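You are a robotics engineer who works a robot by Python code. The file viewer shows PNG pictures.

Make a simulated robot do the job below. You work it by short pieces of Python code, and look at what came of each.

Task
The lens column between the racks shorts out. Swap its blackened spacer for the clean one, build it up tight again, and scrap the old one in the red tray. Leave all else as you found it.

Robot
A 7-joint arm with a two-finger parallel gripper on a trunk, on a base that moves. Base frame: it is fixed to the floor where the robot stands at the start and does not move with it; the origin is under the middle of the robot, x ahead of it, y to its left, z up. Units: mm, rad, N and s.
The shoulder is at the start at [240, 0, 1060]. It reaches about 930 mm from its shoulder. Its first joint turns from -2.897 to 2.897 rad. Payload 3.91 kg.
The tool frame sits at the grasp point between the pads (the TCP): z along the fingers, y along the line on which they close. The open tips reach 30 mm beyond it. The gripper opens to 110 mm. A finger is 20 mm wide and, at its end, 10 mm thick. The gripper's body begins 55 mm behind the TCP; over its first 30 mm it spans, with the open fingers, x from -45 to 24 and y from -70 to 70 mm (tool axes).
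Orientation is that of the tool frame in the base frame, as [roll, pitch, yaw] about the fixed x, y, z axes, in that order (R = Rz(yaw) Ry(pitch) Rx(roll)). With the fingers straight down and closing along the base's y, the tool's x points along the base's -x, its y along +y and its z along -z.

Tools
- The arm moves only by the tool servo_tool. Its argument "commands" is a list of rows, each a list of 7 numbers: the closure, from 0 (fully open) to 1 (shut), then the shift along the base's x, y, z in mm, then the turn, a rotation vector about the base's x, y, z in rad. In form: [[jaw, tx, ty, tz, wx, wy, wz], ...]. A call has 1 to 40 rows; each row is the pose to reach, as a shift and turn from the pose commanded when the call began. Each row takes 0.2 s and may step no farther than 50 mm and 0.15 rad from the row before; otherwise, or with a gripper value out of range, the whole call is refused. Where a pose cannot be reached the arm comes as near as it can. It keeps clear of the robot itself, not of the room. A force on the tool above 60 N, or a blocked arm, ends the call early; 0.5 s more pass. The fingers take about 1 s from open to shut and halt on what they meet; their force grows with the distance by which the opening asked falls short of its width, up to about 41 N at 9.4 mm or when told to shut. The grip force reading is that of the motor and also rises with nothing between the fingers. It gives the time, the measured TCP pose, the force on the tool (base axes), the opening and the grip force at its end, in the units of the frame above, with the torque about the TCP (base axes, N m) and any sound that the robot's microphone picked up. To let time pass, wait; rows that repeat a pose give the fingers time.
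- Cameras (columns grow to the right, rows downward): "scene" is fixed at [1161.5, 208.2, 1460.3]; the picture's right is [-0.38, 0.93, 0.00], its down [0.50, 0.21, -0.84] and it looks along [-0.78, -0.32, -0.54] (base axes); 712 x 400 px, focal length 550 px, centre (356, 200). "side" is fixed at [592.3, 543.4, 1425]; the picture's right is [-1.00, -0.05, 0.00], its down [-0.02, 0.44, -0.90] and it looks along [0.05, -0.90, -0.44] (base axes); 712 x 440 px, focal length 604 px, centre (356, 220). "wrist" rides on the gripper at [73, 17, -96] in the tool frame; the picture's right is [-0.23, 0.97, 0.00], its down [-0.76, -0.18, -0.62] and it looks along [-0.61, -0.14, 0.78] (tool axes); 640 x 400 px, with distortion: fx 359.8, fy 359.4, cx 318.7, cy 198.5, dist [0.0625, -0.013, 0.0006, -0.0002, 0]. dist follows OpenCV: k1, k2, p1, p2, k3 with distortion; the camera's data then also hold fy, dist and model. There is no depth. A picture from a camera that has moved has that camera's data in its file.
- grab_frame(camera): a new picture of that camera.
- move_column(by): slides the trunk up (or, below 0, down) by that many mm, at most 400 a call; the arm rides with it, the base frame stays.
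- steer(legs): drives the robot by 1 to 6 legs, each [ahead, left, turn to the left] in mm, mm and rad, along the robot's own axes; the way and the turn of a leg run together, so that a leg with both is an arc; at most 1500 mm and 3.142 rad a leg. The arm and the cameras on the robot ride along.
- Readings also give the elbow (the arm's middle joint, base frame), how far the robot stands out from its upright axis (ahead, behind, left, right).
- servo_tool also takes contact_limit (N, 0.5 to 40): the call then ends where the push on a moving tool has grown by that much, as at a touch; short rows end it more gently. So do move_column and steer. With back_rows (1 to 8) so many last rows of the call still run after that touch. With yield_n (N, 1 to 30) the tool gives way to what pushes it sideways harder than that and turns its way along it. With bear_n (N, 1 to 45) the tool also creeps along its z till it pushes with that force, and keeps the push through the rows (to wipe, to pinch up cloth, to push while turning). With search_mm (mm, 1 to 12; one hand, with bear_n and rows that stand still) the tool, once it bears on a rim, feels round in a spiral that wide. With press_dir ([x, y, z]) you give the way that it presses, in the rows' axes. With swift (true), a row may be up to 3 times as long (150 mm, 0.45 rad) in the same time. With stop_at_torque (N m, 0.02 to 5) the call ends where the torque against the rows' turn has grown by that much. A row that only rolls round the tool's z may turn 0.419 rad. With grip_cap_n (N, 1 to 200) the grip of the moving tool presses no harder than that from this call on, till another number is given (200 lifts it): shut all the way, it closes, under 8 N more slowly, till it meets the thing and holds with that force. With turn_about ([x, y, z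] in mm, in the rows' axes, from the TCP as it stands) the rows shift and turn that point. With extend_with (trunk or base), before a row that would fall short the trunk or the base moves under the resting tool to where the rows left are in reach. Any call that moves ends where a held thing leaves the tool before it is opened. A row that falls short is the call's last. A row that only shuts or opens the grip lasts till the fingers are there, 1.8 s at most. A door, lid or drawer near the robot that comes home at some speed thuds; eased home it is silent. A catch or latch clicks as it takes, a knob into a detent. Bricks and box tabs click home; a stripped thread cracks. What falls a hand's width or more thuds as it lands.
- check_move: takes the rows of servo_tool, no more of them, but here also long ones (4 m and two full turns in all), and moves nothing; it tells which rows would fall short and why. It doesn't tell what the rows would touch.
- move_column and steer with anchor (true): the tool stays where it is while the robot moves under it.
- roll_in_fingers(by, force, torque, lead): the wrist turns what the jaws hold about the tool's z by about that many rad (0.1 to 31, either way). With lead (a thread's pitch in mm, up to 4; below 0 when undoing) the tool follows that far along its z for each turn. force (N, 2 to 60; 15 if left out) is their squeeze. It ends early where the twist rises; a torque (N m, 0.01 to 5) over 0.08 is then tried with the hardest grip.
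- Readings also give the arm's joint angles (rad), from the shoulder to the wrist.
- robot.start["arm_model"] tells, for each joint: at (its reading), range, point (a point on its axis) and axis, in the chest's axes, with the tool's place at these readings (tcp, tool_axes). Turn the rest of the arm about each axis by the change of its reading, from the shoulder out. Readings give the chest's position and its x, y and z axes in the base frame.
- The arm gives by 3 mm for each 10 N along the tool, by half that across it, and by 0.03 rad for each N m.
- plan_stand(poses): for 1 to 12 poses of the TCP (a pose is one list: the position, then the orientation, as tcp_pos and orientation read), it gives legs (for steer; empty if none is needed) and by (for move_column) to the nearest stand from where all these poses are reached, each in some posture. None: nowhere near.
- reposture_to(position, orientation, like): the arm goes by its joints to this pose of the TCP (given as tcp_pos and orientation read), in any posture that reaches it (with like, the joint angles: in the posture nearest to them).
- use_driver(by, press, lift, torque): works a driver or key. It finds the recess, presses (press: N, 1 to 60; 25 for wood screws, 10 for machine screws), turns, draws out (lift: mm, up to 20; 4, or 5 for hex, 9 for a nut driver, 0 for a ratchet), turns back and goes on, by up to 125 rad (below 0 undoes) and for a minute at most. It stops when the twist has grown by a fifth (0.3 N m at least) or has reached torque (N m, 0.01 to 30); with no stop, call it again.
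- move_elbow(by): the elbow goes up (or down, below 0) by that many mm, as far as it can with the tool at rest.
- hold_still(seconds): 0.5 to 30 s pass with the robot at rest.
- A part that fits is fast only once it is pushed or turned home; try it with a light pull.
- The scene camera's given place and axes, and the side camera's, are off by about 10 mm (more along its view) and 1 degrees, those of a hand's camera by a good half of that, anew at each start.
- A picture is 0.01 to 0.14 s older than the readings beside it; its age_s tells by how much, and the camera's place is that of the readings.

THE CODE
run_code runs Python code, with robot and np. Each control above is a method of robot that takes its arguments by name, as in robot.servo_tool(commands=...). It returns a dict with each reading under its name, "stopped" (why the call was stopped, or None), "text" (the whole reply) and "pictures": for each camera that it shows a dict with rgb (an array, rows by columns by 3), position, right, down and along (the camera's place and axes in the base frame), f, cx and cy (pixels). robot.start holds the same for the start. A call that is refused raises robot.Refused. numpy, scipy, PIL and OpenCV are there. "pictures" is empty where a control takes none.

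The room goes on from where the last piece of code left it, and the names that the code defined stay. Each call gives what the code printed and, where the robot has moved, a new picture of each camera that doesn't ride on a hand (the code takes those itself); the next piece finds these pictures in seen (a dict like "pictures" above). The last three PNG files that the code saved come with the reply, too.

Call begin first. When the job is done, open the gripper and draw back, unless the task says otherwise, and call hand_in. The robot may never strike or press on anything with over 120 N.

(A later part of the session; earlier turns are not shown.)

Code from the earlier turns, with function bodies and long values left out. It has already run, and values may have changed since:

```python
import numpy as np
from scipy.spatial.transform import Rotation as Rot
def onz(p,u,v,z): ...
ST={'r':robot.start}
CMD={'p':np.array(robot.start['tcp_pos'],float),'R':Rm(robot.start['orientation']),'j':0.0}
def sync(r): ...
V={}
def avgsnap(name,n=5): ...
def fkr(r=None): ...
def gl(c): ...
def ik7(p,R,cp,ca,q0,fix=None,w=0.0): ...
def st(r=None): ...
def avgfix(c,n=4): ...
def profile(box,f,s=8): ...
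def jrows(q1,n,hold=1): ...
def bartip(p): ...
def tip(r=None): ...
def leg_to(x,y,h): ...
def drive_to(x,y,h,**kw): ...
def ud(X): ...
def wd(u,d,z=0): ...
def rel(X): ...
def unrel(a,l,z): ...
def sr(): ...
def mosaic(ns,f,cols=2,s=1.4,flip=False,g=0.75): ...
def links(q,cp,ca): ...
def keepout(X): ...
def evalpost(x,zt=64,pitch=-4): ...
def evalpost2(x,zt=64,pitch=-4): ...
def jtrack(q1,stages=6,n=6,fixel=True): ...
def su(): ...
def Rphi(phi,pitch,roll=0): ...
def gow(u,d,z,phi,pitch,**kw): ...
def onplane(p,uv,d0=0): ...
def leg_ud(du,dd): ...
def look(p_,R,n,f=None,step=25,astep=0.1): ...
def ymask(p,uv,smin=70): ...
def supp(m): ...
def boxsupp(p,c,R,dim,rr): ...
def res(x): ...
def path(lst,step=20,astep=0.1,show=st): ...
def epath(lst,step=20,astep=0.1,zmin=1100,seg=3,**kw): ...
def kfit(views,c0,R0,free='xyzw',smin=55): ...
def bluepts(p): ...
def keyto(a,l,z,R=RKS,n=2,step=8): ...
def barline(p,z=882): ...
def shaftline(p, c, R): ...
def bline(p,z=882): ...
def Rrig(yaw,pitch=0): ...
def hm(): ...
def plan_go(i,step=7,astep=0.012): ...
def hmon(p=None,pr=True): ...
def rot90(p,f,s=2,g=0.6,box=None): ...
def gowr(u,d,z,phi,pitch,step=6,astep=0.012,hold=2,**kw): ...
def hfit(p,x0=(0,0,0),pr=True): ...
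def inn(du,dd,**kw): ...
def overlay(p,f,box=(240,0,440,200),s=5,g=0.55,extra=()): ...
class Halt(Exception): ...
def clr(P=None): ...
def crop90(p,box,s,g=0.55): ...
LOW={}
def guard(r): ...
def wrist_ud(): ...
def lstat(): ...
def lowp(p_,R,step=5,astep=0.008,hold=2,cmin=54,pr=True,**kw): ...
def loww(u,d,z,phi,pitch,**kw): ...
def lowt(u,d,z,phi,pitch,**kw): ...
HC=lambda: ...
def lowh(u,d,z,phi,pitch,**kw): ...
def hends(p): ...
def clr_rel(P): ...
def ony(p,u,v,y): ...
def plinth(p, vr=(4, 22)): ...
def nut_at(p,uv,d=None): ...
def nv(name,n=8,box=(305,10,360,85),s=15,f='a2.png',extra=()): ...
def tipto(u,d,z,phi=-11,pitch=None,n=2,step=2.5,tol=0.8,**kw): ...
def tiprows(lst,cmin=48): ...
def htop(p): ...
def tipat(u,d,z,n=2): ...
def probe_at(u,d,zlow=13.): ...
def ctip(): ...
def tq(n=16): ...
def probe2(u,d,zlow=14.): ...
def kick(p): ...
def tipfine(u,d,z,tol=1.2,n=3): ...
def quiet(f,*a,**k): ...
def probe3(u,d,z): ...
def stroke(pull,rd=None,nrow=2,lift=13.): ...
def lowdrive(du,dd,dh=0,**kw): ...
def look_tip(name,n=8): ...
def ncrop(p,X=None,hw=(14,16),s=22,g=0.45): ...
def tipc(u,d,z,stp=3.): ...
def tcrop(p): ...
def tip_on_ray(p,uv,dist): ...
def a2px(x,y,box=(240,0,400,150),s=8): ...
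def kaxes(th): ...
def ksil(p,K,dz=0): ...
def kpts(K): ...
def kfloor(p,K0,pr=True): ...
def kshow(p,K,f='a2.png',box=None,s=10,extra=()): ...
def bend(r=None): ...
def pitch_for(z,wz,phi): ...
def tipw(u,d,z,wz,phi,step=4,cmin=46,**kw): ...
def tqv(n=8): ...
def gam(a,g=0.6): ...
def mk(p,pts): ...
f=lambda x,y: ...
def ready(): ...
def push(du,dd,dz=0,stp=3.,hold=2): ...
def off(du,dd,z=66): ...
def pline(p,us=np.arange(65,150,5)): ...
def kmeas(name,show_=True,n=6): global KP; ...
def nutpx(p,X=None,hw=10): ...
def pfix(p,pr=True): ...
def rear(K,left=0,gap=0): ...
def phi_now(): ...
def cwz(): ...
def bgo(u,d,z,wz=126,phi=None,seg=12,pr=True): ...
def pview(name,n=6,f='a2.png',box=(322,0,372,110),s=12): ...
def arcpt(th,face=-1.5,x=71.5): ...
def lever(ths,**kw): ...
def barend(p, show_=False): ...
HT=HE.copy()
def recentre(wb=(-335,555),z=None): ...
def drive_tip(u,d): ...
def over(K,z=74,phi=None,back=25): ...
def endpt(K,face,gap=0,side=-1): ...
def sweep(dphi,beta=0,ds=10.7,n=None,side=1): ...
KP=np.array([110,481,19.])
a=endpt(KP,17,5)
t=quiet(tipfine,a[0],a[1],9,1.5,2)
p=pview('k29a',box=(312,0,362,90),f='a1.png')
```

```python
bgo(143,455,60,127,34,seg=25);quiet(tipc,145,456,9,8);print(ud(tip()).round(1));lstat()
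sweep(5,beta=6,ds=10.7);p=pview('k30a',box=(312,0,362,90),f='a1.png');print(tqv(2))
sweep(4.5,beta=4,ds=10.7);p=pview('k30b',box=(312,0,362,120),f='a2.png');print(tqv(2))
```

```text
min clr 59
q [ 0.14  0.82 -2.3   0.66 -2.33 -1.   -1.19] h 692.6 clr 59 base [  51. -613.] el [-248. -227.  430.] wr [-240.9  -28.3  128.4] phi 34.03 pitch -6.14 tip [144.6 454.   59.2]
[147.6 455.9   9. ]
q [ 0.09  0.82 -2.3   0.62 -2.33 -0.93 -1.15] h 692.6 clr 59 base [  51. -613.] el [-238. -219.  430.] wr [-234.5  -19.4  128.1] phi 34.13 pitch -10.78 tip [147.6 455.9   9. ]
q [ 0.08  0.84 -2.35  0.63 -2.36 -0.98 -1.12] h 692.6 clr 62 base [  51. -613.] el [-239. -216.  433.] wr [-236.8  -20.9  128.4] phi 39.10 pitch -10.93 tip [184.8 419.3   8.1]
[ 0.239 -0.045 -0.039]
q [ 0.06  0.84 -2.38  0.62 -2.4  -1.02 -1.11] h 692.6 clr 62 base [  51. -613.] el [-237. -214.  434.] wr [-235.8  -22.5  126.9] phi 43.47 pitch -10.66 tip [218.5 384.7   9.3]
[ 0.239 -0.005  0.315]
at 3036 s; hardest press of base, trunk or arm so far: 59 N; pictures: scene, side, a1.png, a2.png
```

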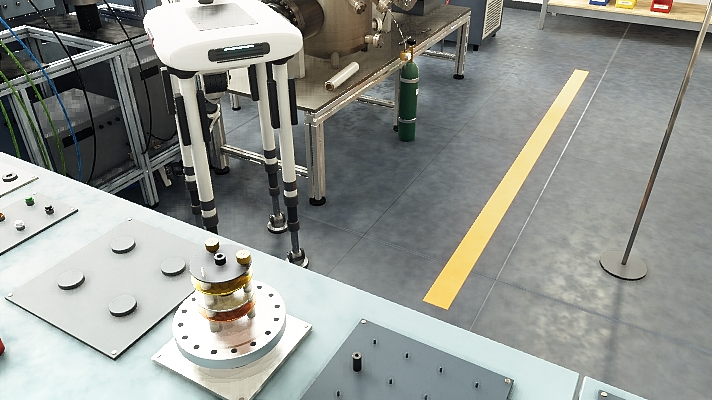

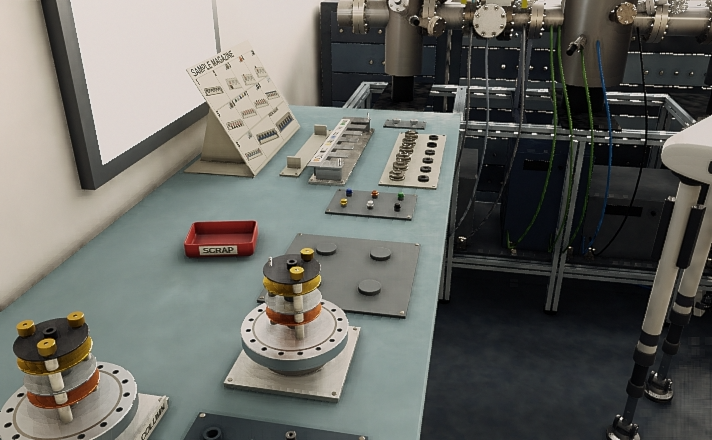

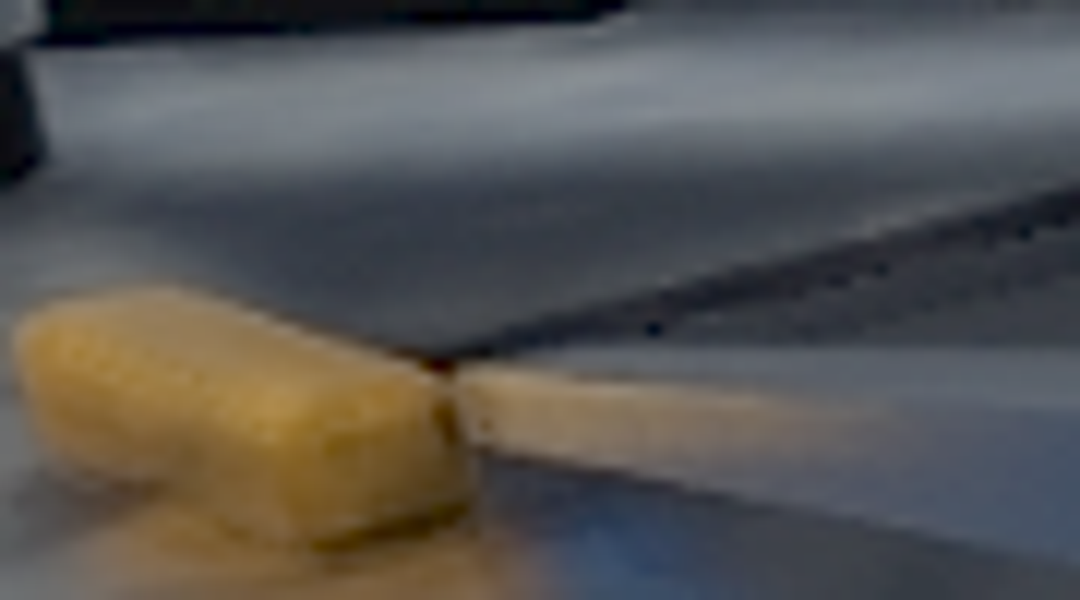

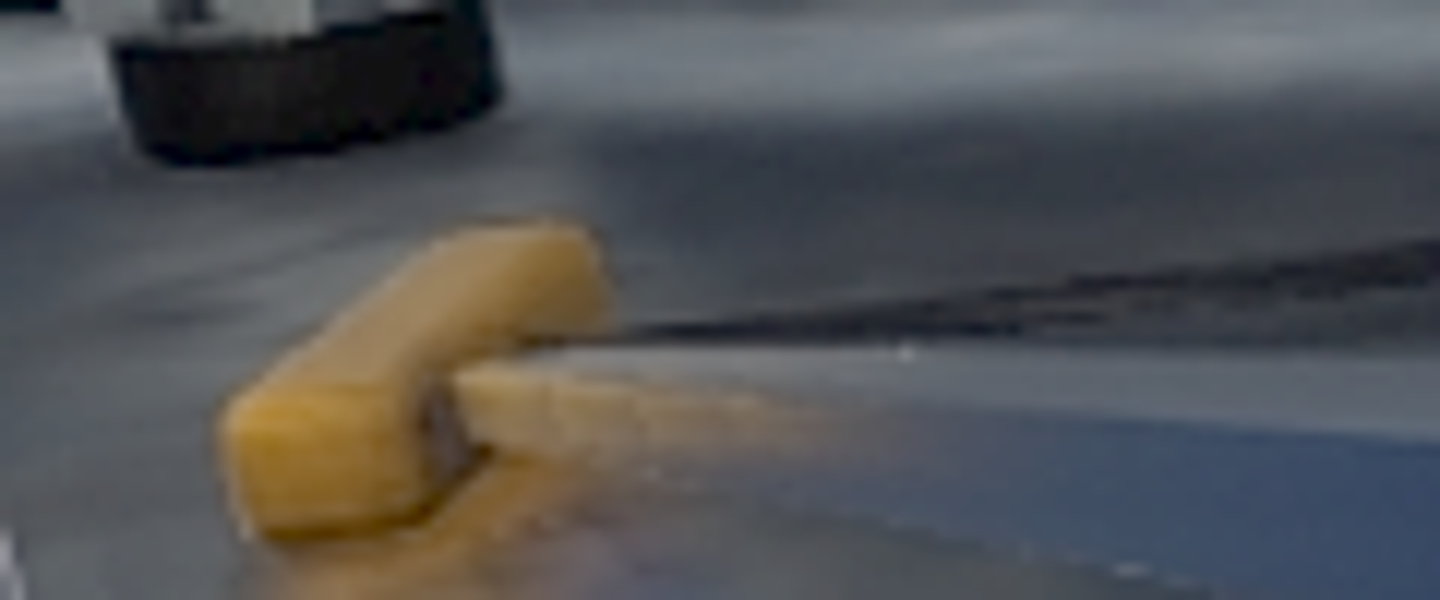

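```python
off(-5,0,60)
w=wrist_ud()
def bgo_w(wu,wdd,z,wz,phi,**kw):
    R=Rrig(-96.6+phi,pitch_for(z,wz,phi));e=ud(wd(wu,wdd,wz)+R.apply(HT+[0,0,205]));bgo(e[0],e[1],z,wz,phi,**kw)
for ph in(36,28,20,12): bgo_w(-250,-60,70,127,ph,seg=40,pr=False)
lstat();lowdrive(0,-200)
w=wrist_ud();bgo_w(w[0],w[1],90,165,4,seg=40)
lowdrive(0,-400)
```

```text
up at [213.7 382.8  60. ] clr 63
q [ 0.37  0.76 -2.18  0.81 -2.17 -0.82 -1.44] h 692.6 clr 47 base [  51. -613.] el [-276. -273.  418.] wr [-251.   -59.4  127.2] phi 12.21 pitch -4.97 tip [-72.1 532.9  70.3]
Traceback (most recent call last):
  File "code350", line 6, in <module>
    lstat();lowdrive(0,-200)
            ~~~~~~~~^^^^^^^^
  File "code273", line 3, in lowdrive
    if clr()<49: raise Halt('clearance before drive')
                 ^^^^^^^^^^^^^^^^^^^^^^^^^^^^^^^^^^^^
Halt: clearance before drive
at 3064 s; hardest press of base, trunk or arm so far: 59 N; pictures: scene, side
```

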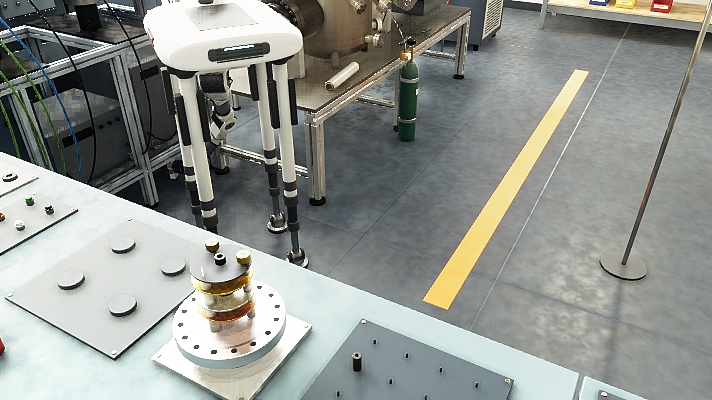

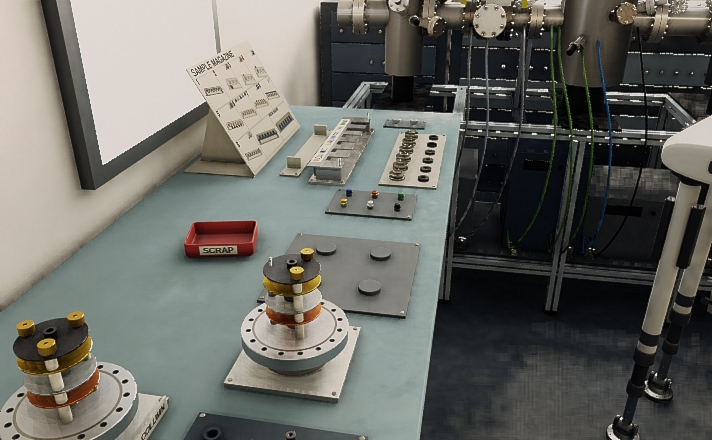

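```python
bgo_w(-258,-62,70,127,8.5,seg=40,pr=False);bgo_w(-262,-44,60,128,8.5,seg=40)
if clr()<49:
    r=robot.move_elbow(by=20);sync(r);guard(r);lstat()
lowdrive(0,-220)
w=wrist_ud();bgo_w(w[0],w[1],90,165,4,seg=40)
lowdrive(0,-400)
```

```text
min clr 48
q [ 0.3   0.76 -2.12  0.71 -2.14 -0.82 -1.4 ] h 692.6 clr 48 base [  51. -613.] el [-264. -259.  418.] wr [-260.7  -42.8  127.3] phi 8.65 pitch -5.86 tip [-119.   558.5   61.1]
q [ 0.21  0.84 -2.34  0.71 -1.82 -0.91 -1.46] h 692.9 clr 62 base [  51. -613.] el [-266. -237.  434.] wr [-260.8  -43.   127.7] phi 8.70 pitch -5.97 tip [-118.6  558.1   60.4]
after drive clr 65
q [ 0.22  0.84 -2.34  0.72 -1.82 -0.91 -1.47] h 692.2 clr 60 base [  46. -830.] el [-269. -456.  434.] wr [-259.5 -263.   128.1] phi 8.88 pitch -6.03 tip [-115.4  337.6   60.1]
min clr 59
q [ 0.42  0.88 -2.24  0.99 -1.84 -0.74 -1.65] h 690.4 clr 66 base [  46. -830.] el [-311. -487.  445.] wr [-259.9 -263.1  166. ] phi 4.12 pitch -6.81 tip [-166.3  346.4   89.4]
after drive clr 70
q [ 0.43  0.88 -2.24  1.   -1.83 -0.73 -1.67] h 690.2 clr 68 base [   51. -1232.] el [-310. -890.  443.] wr [-254.4 -664.   166.6] phi 4.04 pitch -6.81 tip [-161.7  -54.4   90.3]
at 3081 s; hardest press of base, trunk or arm so far: 59 N; pictures: scene, side
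```

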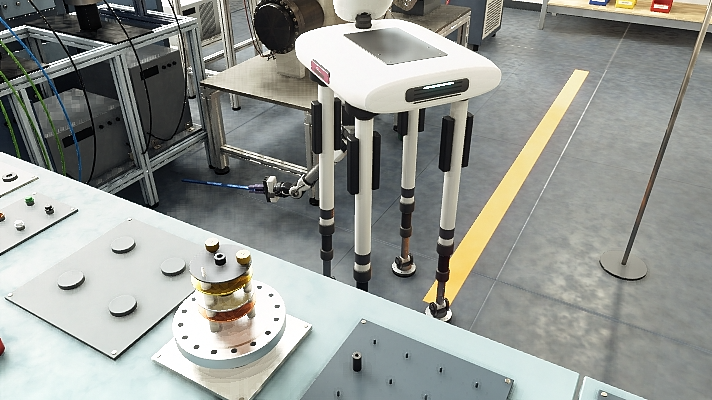

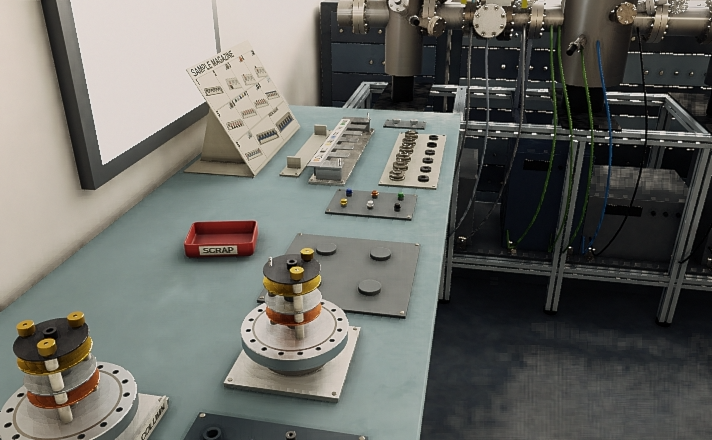

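```python
w=wrist_ud();lowdrive(-5-w[0],0)
w=wrist_ud();bgo_w(w[0],w[1],85,160,19,seg=50)
t=ud(tip());lowdrive(0,300-t[1])
w=wrist_ud();bgo_w(w[0],w[1],75,140,19,seg=50)
t=ud(tip());lowdrive(0,355-t[1])
p=avgsnap('k31',6);rot90(p,'a1.png',s=2);KP=np.array([247,405,-65.]);kshow(p,KP)
```

```text
after drive clr 69
q [ 0.42  0.87 -2.23  1.   -1.83 -0.73 -1.67] h 690.0 clr 68 base [  304. -1231.] el [ -60. -890.  442.] wr [  -6.6 -663.1  164. ] phi 3.52 pitch -6.75 tip [ 80.6 -52.6  88.3]
min clr 68
q [ 0.35  0.91 -2.32  0.95 -2.08 -0.81 -1.44] h 691.7 clr 76 base [  304. -1231.] el [ -56. -872.  451.] wr [  -8.3 -662.3  157.1] phi 19.01 pitch -6.46 tip [238.9 -97.   84.3]
after drive clr 72
q [ 0.35  0.92 -2.32  0.95 -2.08 -0.81 -1.43] h 691.7 clr 77 base [ 300. -835.] el [ -58. -474.  453.] wr [ -11.9 -263.8  160.5] phi 19.01 pitch -6.46 tip [235.3 301.6  87.7]
min clr 65
q [ 0.3   0.86 -2.29  0.83 -2.13 -0.86 -1.37] h 689.3 clr 65 base [ 300. -835.] el [ -38. -470.  436.] wr [  -9.  -264.2  140.2] phi 19.07 pitch -5.91 tip [239.1 301.5  73.5]
after drive clr 66
q [ 0.28  0.85 -2.28  0.81 -2.13 -0.86 -1.36] h 689.4 clr 65 base [ 303. -778.] el [ -32. -411.  435.] wr [  -7.7 -206.2  139.3] phi 19.07 pitch -5.91 tip [240.4 359.5  72.6]
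at 3107 s; hardest press of base, trunk or arm so far: 59 N; pictures: scene, side, a1.png, a2.png
```

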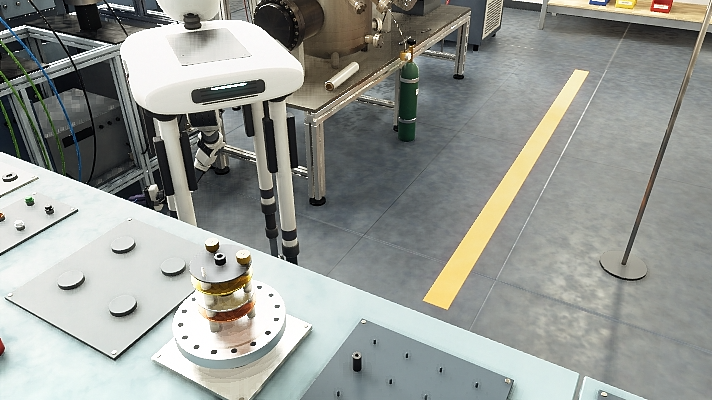

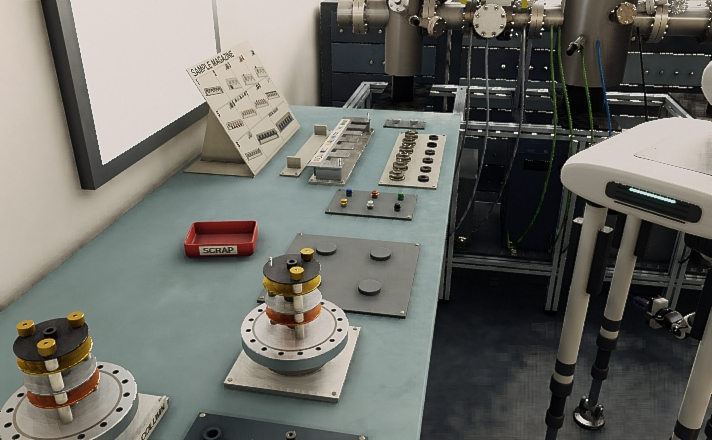

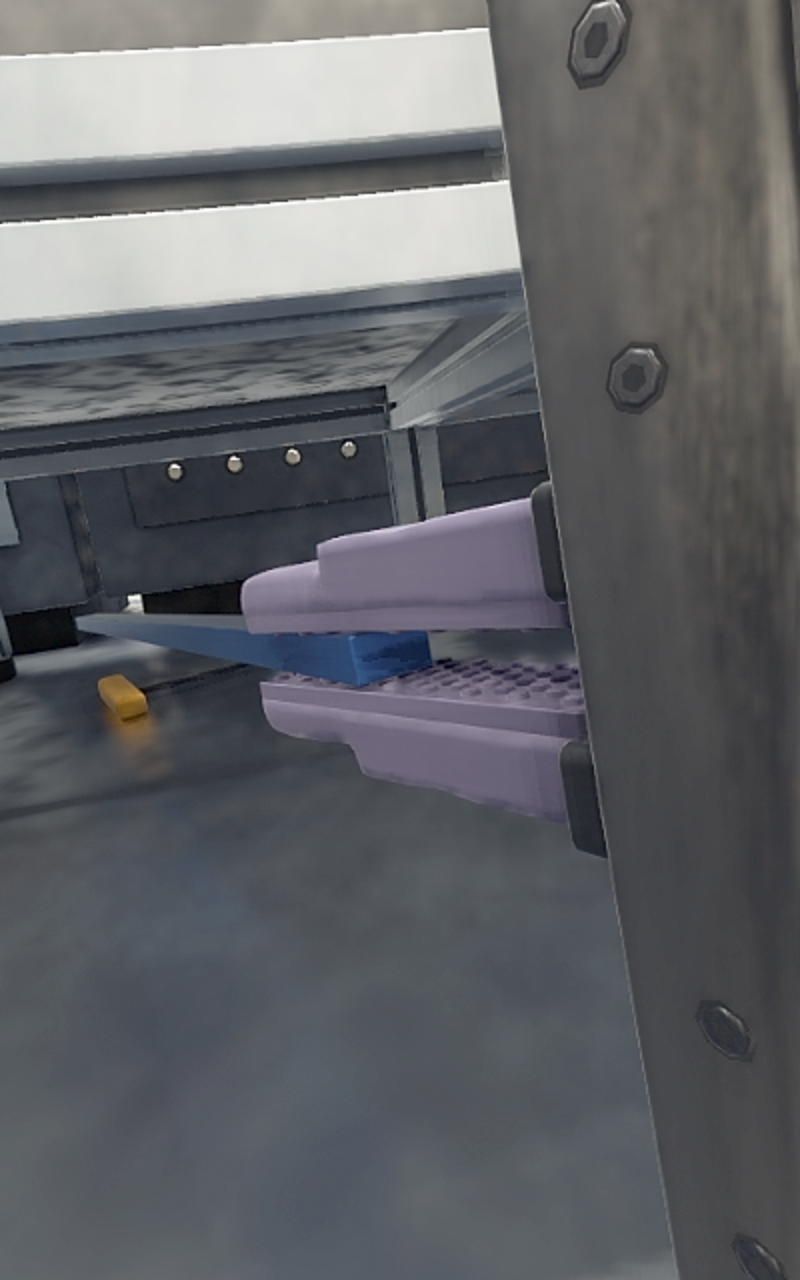

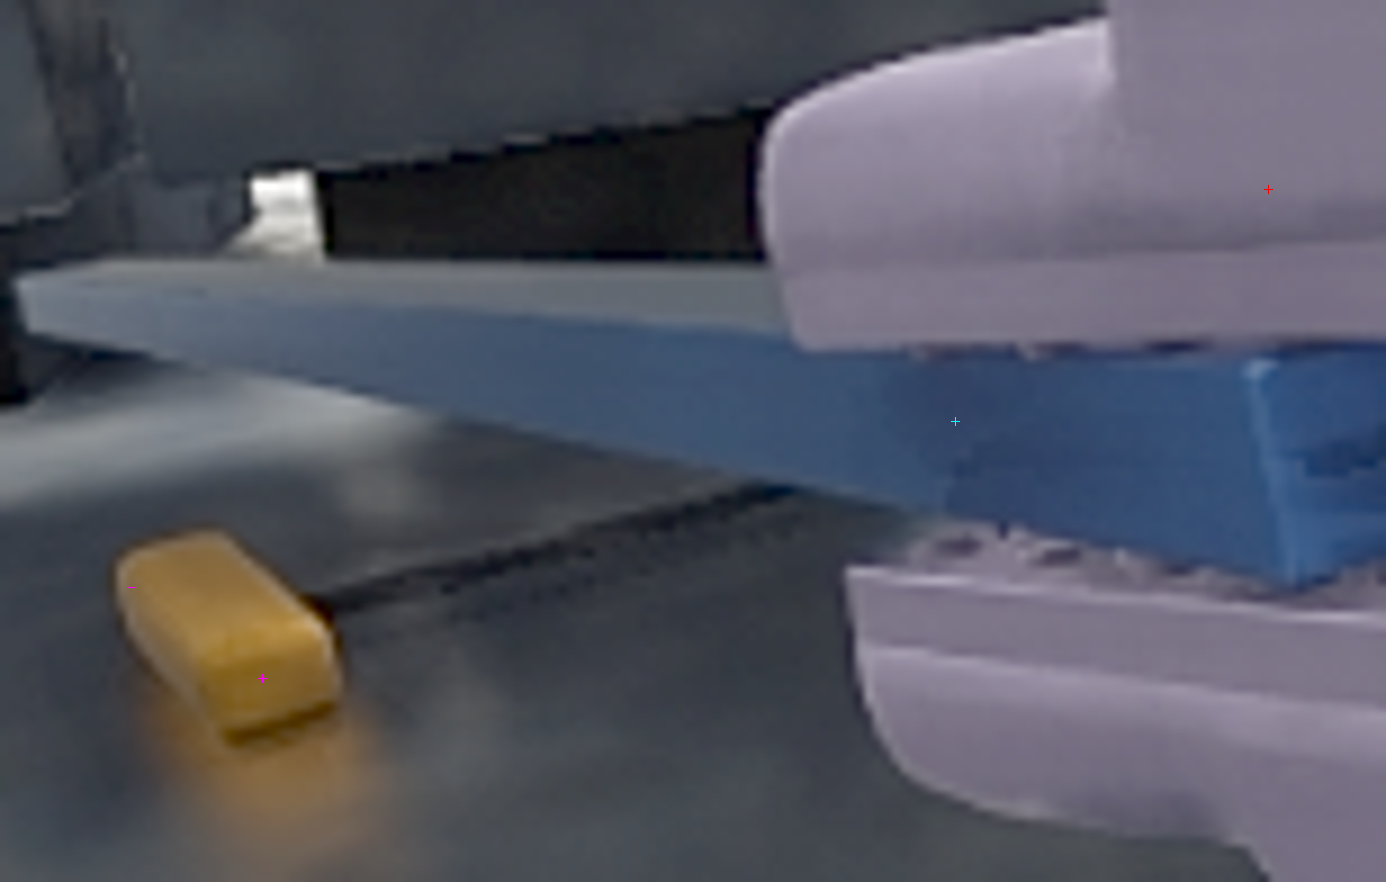

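```python
bgo(219,398,40,127,16.5,seg=25)
t=quiet(tipfine,219,401,9,1.5,2);print(t);lstat()
sweep(7,beta=5,ds=10.5);p=pview('k32a',box=(312,0,362,120),f='a1.png');print(tqv(2))
sweep(6,beta=9,ds=10.0);p=pview('k32b',box=(312,0,362,120),f='a2.png');print(tqv(2))
```

```text
min clr 52
q [ 0.02  0.78 -2.2   0.45 -2.09 -0.92 -1.2 ] h 689.4 clr 52 base [ 303. -778.] el [  31. -382.  418.] wr [  -4.9 -174.7  125.8] phi 16.90 pitch -7.92 tip [220.7 397.4  37.7]
[219.23101934 403.6772261    7.71150143]
q [-0.06  0.76 -2.19  0.34 -2.09 -0.89 -1.12] h 689.3 clr 48 base [ 303. -778.] el [  51. -375.  415.] wr [  -2.9 -164.4  125.8] phi 16.69 pitch -10.70 tip [219.2 403.7   7.7]
q [-0.07  0.77 -2.25  0.35 -2.15 -0.96 -1.07] h 689.4 clr 48 base [ 303. -778.] el [  50. -375.  415.] wr [  -3.3 -168.9  124. ] phi 23.57 pitch -10.48 tip [285.4 368.9   8.5]
[0.259 0.01  0.056]
q [-0.06  0.78 -2.31  0.34 -2.2  -1.03 -1.03] h 689.4 clr 48 base [ 303. -778.] el [  49. -376.  415.] wr [ -11.5 -171.3  124.2] phi 29.59 pitch -10.31 tip [332.3 333.6  10.6]
[ 0.258 -0.015  0.169]
at 3123 s; hardest press of base, trunk or arm so far: 59 N; pictures: scene, side, a1.png, a2.png
```

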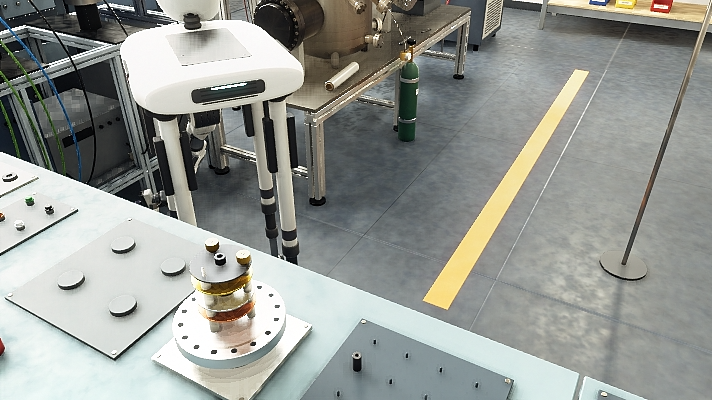

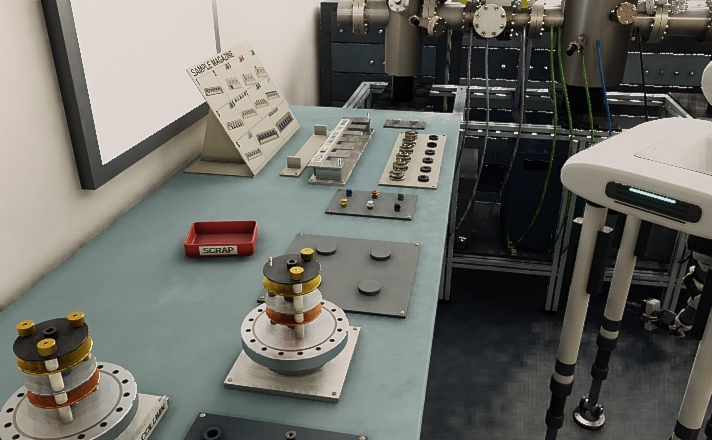

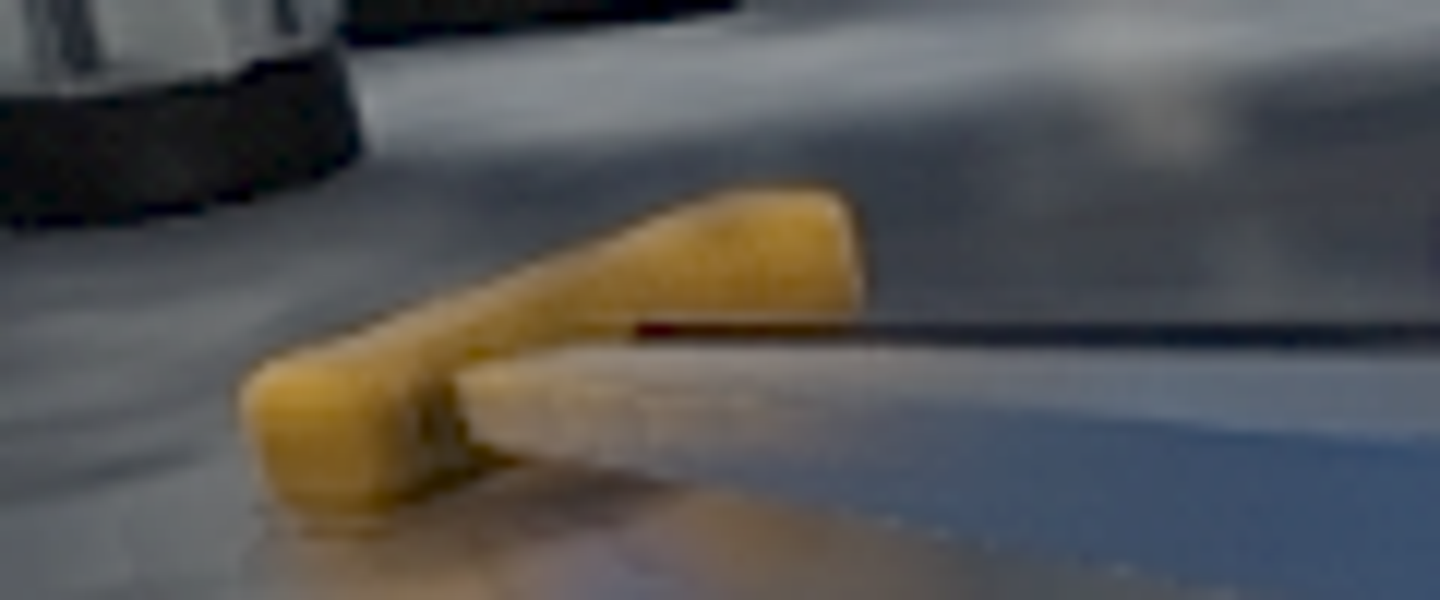

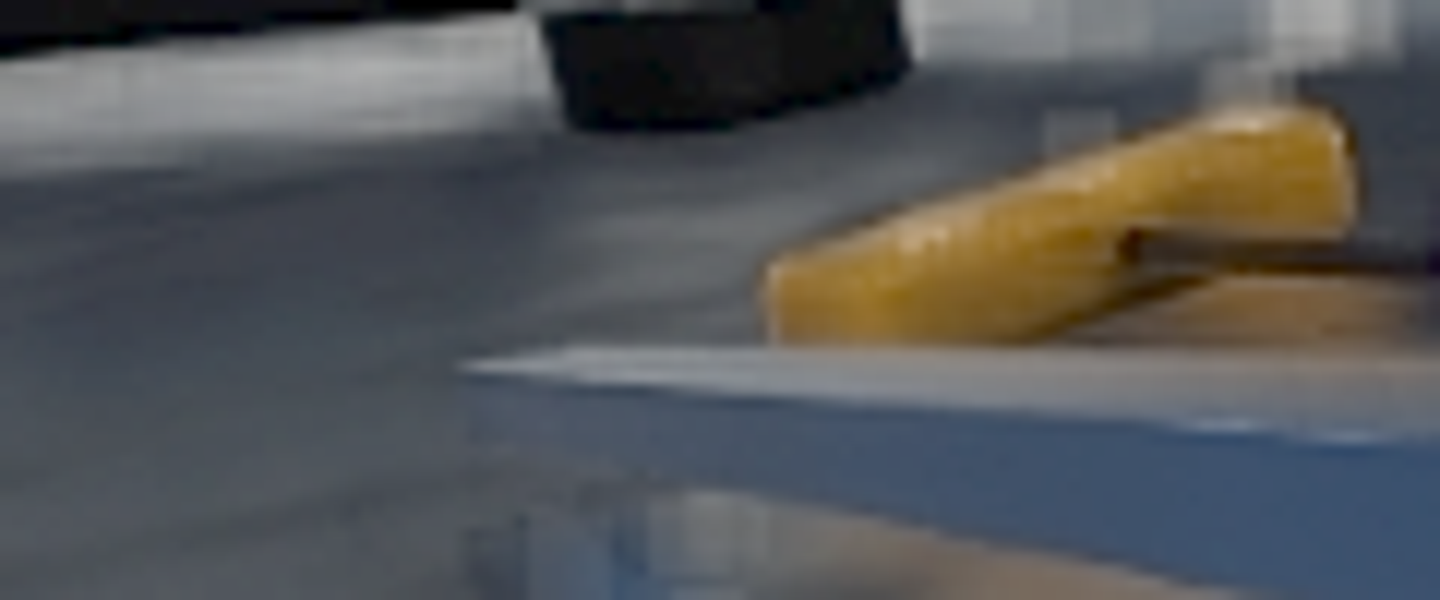

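```python
off(-2,-6,60)
w=wrist_ud();bgo_w(w[0]+5,w[1]-45,90,165,8,seg=50)
t=ud(tip());lowdrive(250-t[0],0)
p=avgsnap('k33',6);overlay(p,'a2.png',box=(250,0,350,170),s=8)
lstat()
```

```text
up at [329.5 328.5  58.2] clr 57
min clr 57
q [ 0.54  0.83 -2.19  1.05 -2.11 -0.67 -1.55] h 688.6 clr 57 base [ 303. -778.] el [ -67. -465.  431.] wr [ -12.9 -227.2  163.8] phi 8.28 pitch -6.76 tip [124.7 374.   88. ]
after drive clr 55
q [ 0.54  0.83 -2.18  1.05 -2.1  -0.67 -1.57] h 688.4 clr 55 base [ 427. -778.] el [  59. -467.  430.] wr [ 113.6 -227.7  163.7] phi 7.92 pitch -6.56 tip [247.4 374.5  90.1]
q [ 0.54  0.83 -2.18  1.05 -2.1  -0.67 -1.57] h 688.4 clr 55 base [ 427. -778.] el [  59. -467.  430.] wr [ 113.6 -227.7  163.7] phi 7.92 pitch -6.56 tip [247.4 374.5  90.1]
at 3148 s; hardest press of base, trunk or arm so far: 59 N; pictures: scene, side, a2.png
```

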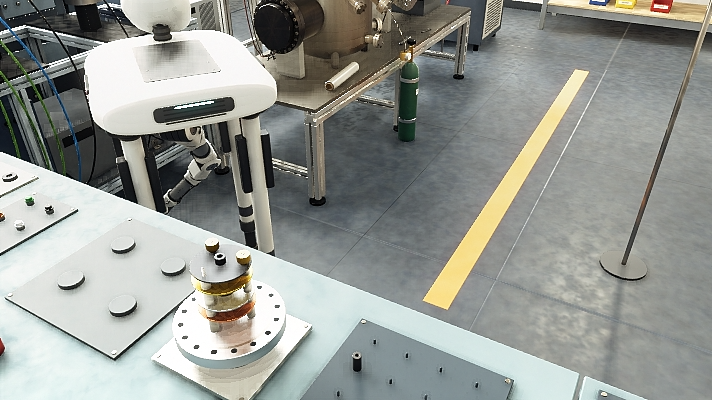

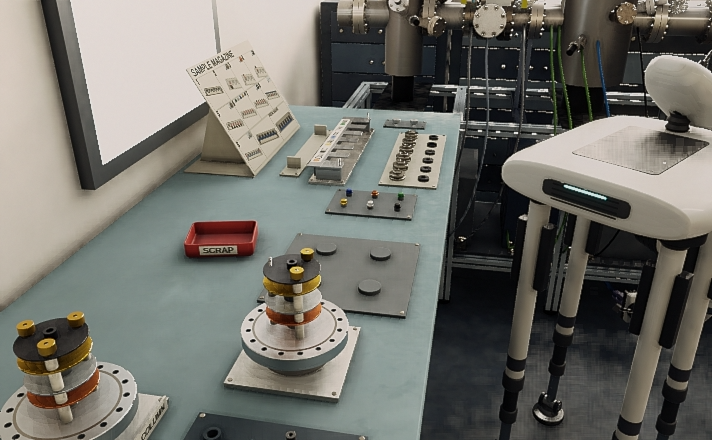

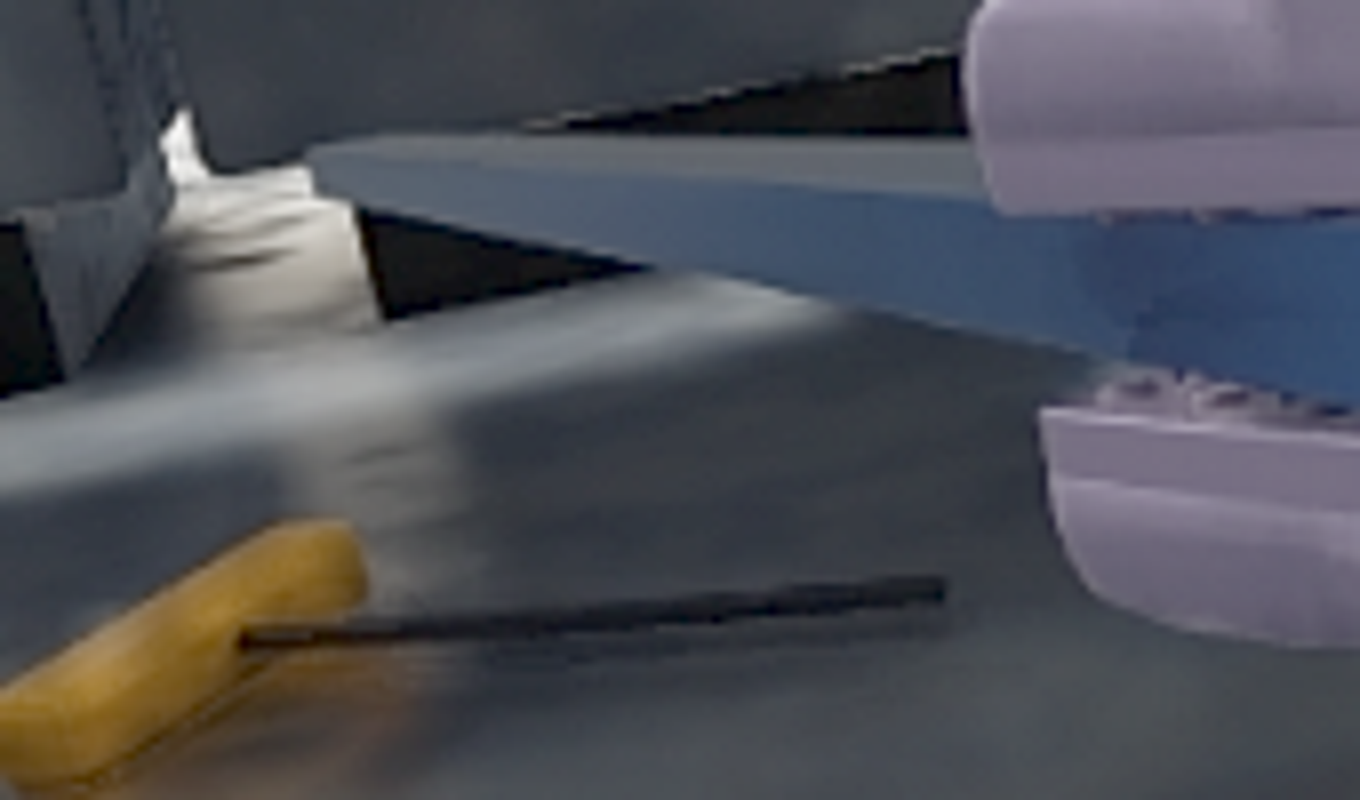

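```python
p=V['k33'];f=lambda x,y:a2px(x,y,(250,0,350,170),8)
A_=ud(onz(p,*f(243,638),8));B_=ud(onz(p,*f(945,590),8));dv=(B_-A_)[:2];Ls=np.linalg.norm(dv);dv/=Ls
KP=np.array([*(A_[:2]-11*dv),np.degrees(np.arctan2(dv[0],dv[1]))]);print(A_.round(1),B_.round(1),Ls,KP.round(1))
C=KP[:2]+32*dv;ph=np.radians(9.3);bd=np.array([np.sin(ph),np.cos(ph)]);E=C+13*bd;print('contact',C.round(1),'end',E.round(1))
def top_at_rail(u,d,z,wz,phi):
    R=Rrig(-96.6+phi,pitch_for(z,wz,phi));p_=wd(u,d,z)-R.apply(HT);out=[]
    for zt,h in[(30,14),(10,17),(0,22),(-30,26),(-55,30),(-55,55),(-100,55)]:
        out.append(max((ud(p_+R.apply([x,h,zt])) for x in(-10,10)),key=lambda X:X[1]))
    return np.array(out)[:,1:].round(0).tolist(),round(pitch_for(z,wz,phi),1)
for wz in(190,200,210): print(wz,top_at_rail(E[0],E[1],12,wz,8))
```

```text
[282.9 403.6   8. ] [168.5 336.4   8. ] 132.66054424733838 [ 292.3  409.1 -120.4]
contact [264.8 392.9] end [266.9 405.8]
190 ([[45.0, 138.0], [28.0, 146.0], [20.0, 154.0], [-6.0, 166.0], [-27.0, 177.0], [-20.0, 201.0], [-61.0, 213.0]], -16.4)
200 ([[48.0, 144.0], [30.0, 153.0], [23.0, 160.0], [-3.0, 173.0], [-24.0, 184.0], [-17.0, 208.0], [-58.0, 221.0]], -17.4)
210 ([[50.0, 150.0], [33.0, 159.0], [25.0, 167.0], [-0.0, 180.0], [-21.0, 191.0], [-14.0, 215.0], [-54.0, 229.0]], -18.4)
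at 3148 s; hardest press of base, trunk or arm so far: 59 N; pictures: none, as the robot has not moved
```

```python
C=KP[:2]+38*dv;E=C+14*bd;print(E)
bgo(E[0]-6,E[1]-25,35,192,8,seg=25,pr=False);bgo(E[0],E[1],26,192,8);print(tqv(3))
quiet(tipc,E[0],E[1],6,4);print(ud(tip()).round(1),tqv(3))
push(-3,-20,stp=4);print(tqv(3));p=pview('k34a',box=(300,0,360,120),f='a1.png',s=10)
push(-3,-25,stp=4);print(tqv(3));p=pview('k34b',box=(300,0,360,120),f='a2.png',s=10)
```

```text
[261.84171263 403.7027449 ]
min clr 63
q [ 0.42  0.86 -2.09  1.04 -2.02 -0.46 -1.56] h 688.4 clr 66 base [ 427. -778.] el [  67. -435.  441.] wr [ 130.7 -180.7  190.9] phi 8.04 pitch -15.32 tip [263.3 403.1  24.5]
[0.267 0.    0.323]
[262.9 403.5   6.7] [ 0.047 -0.017  0.377]
bar end [261.  384.3   9.5] clr 64
[-0.357 -0.057  0.654]
bar end [258.2 360.3   8.6] clr 59
[-0.31  -0.04   0.019]
at 3167 s; hardest press of base, trunk or arm so far: 59 N; pictures: scene, side, a1.png, a2.png
```

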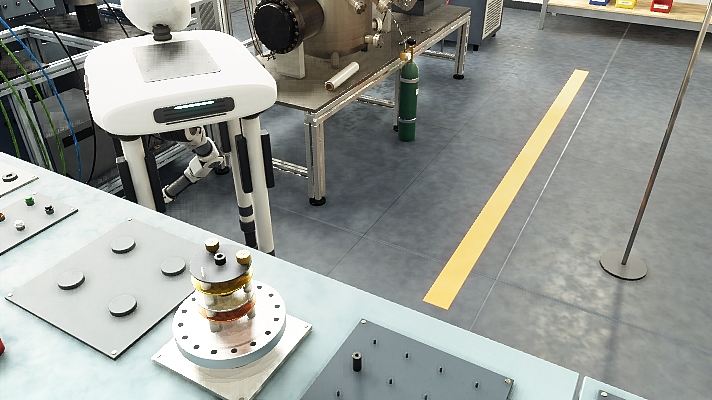

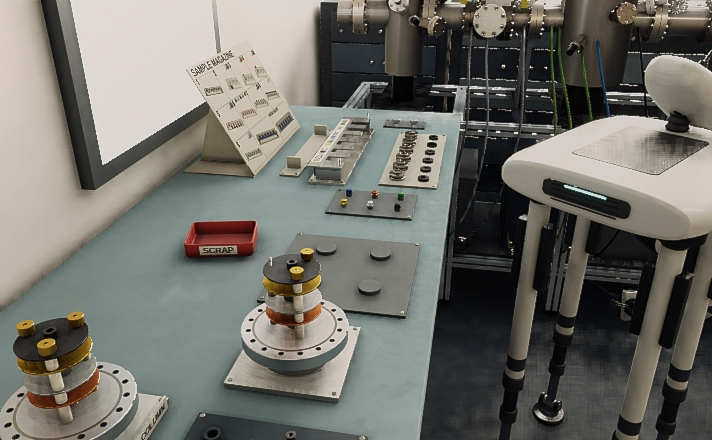

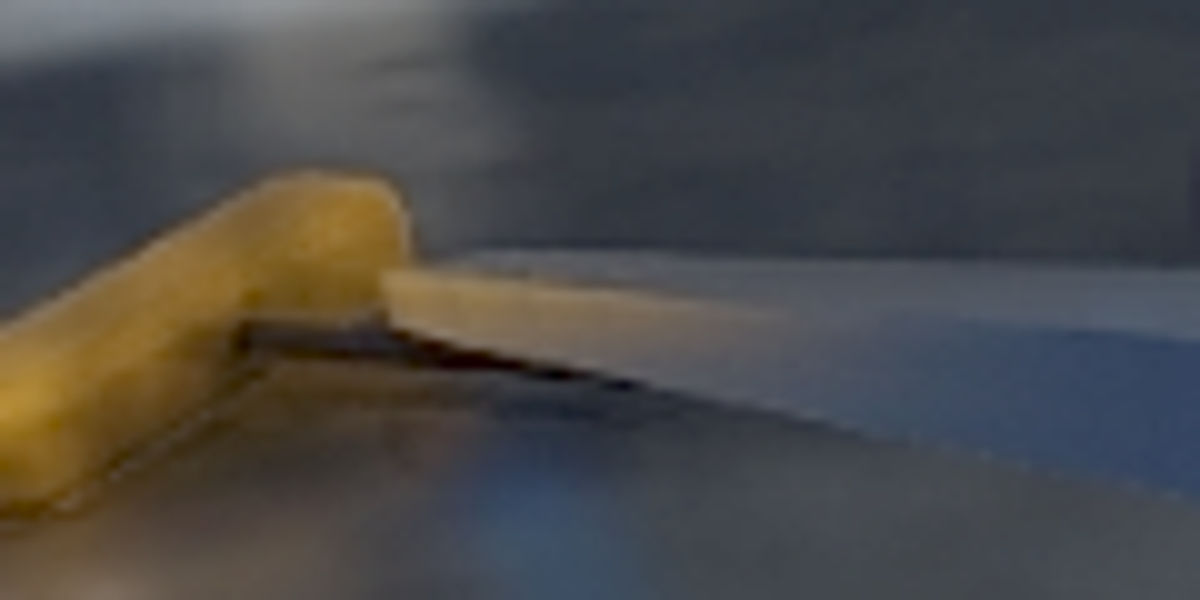

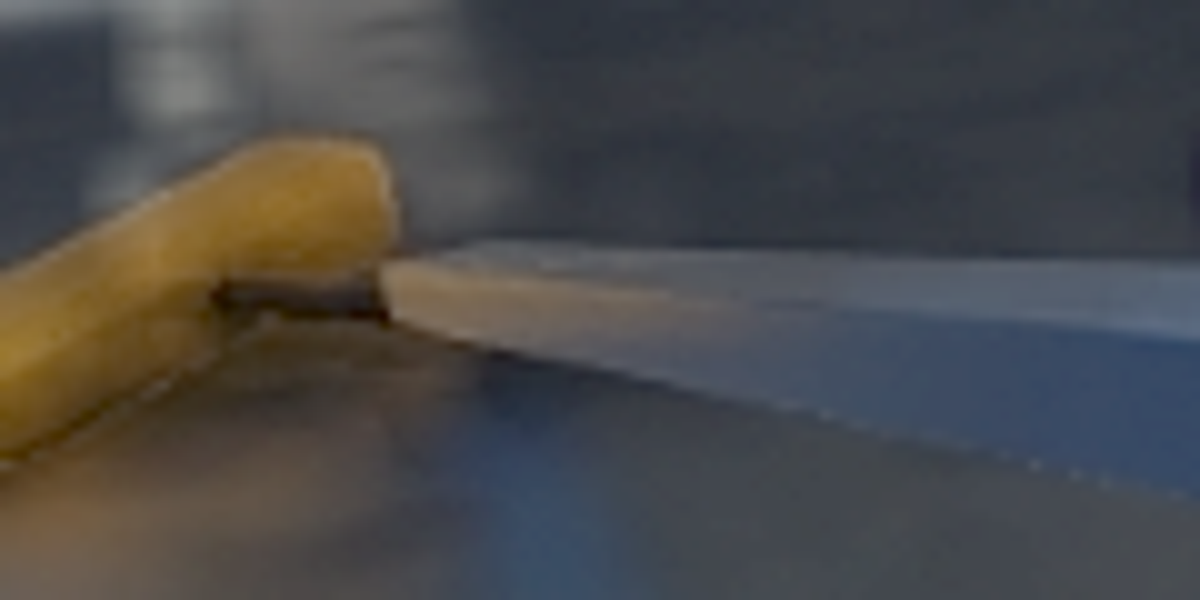

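```python
push(0,0,22,stp=6);bgo(275,360,90,185,8,seg=25)
p=avgsnap('k35',6);overlay(p,'a2.png',box=(240,0,350,190),s=8,extra=[(kpts(KP)[k],(255,0,0)) for k in('tip','L','R','c')])
```

```text
bar end [257.6 356.2  22.8] clr 59
min clr 49
q [ 0.65  0.82 -2.18  1.23 -2.06 -0.54 -1.71] h 688.4 clr 49 base [ 427. -778.] el [  50. -492.  427.] wr [ 141.6 -240.1  184.9] phi 8.13 pitch -8.47 tip [277.2 358.9  90.7]
at 3174 s; hardest press of base, trunk or arm so far: 59 N; pictures: scene, side, a2.png
```

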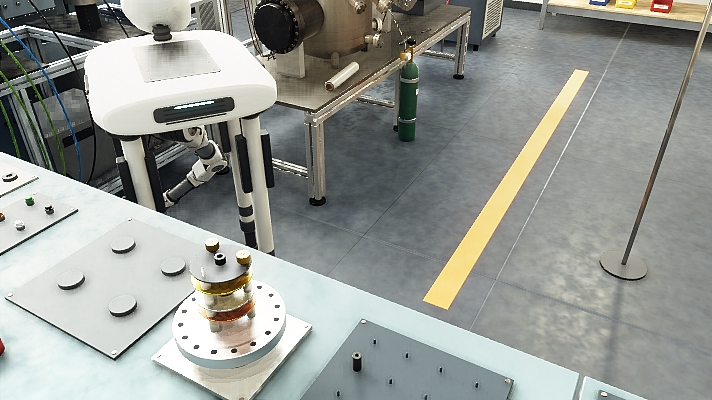

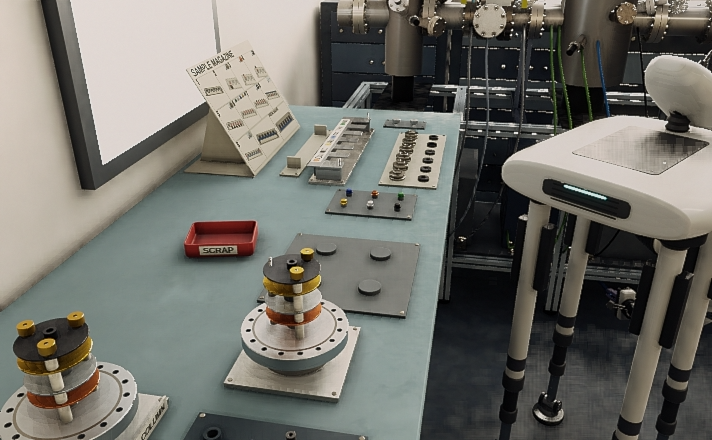

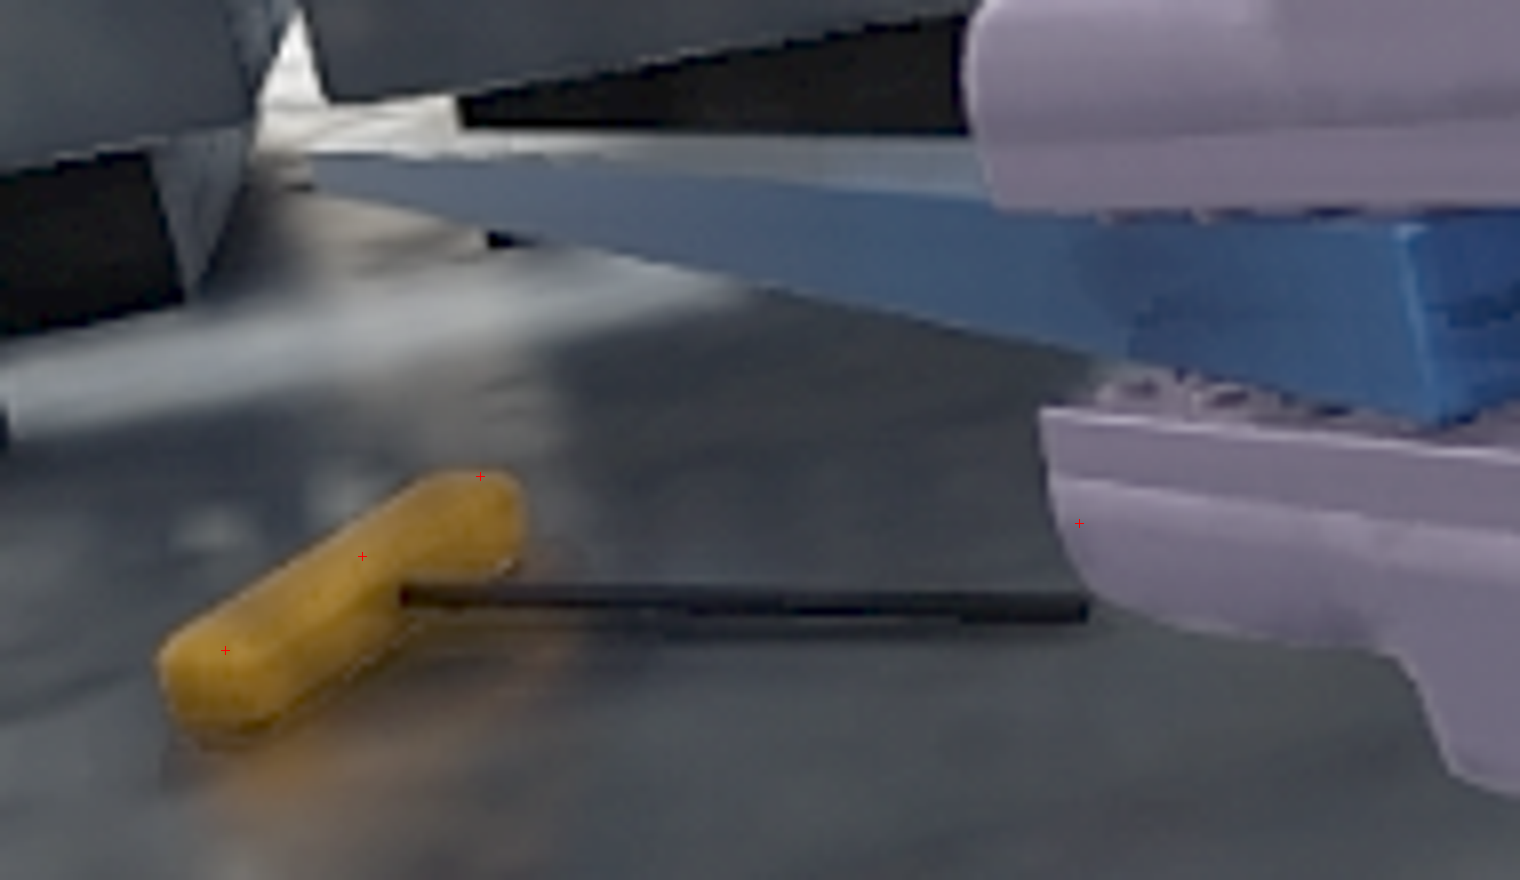

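```python
import inspect
lstat()
p=pfix(avgsnap('k36',6));V['k36']=p
rot90(p,'a1.png',s=2)
r0=onz(p,*a2px(403,596,(240,0,350,190),8),8);r1=onz(p,*a2px(1088,607,(240,0,350,190),8),8);print(ud(r0),ud(r1))
KP=np.array([292,398,-128.])
p=kmeas('k36')
```

```text
q [ 0.65  0.82 -2.18  1.23 -2.06 -0.54 -1.71] h 688.4 clr 49 base [ 427. -778.] el [  50. -492.  427.] wr [ 141.6 -240.1  184.9] phi 8.13 pitch -8.47 tip [277.2 358.9  90.7]
   plinth line off by 0.00 px (0), nut sideways 0.00
[285.08709008 381.05826466   8.        ] [177.67297794 296.64470821   8.        ]
   plinth line off by 0.00 px (0), nut sideways 0.00
key handle [ 293.4  390.1 -121.8] res 0.18 grow -0.64 shaft angle -131.3 (contrast 4.6)
   KP [ 293.4  390.1 -131.3] key tip [187.5 297. ] L [265.7 421.7] R [321.1 358.6]
at 3174 s; hardest press of base, trunk or arm so far: 59 N; pictures: a1.png, a2.png
```

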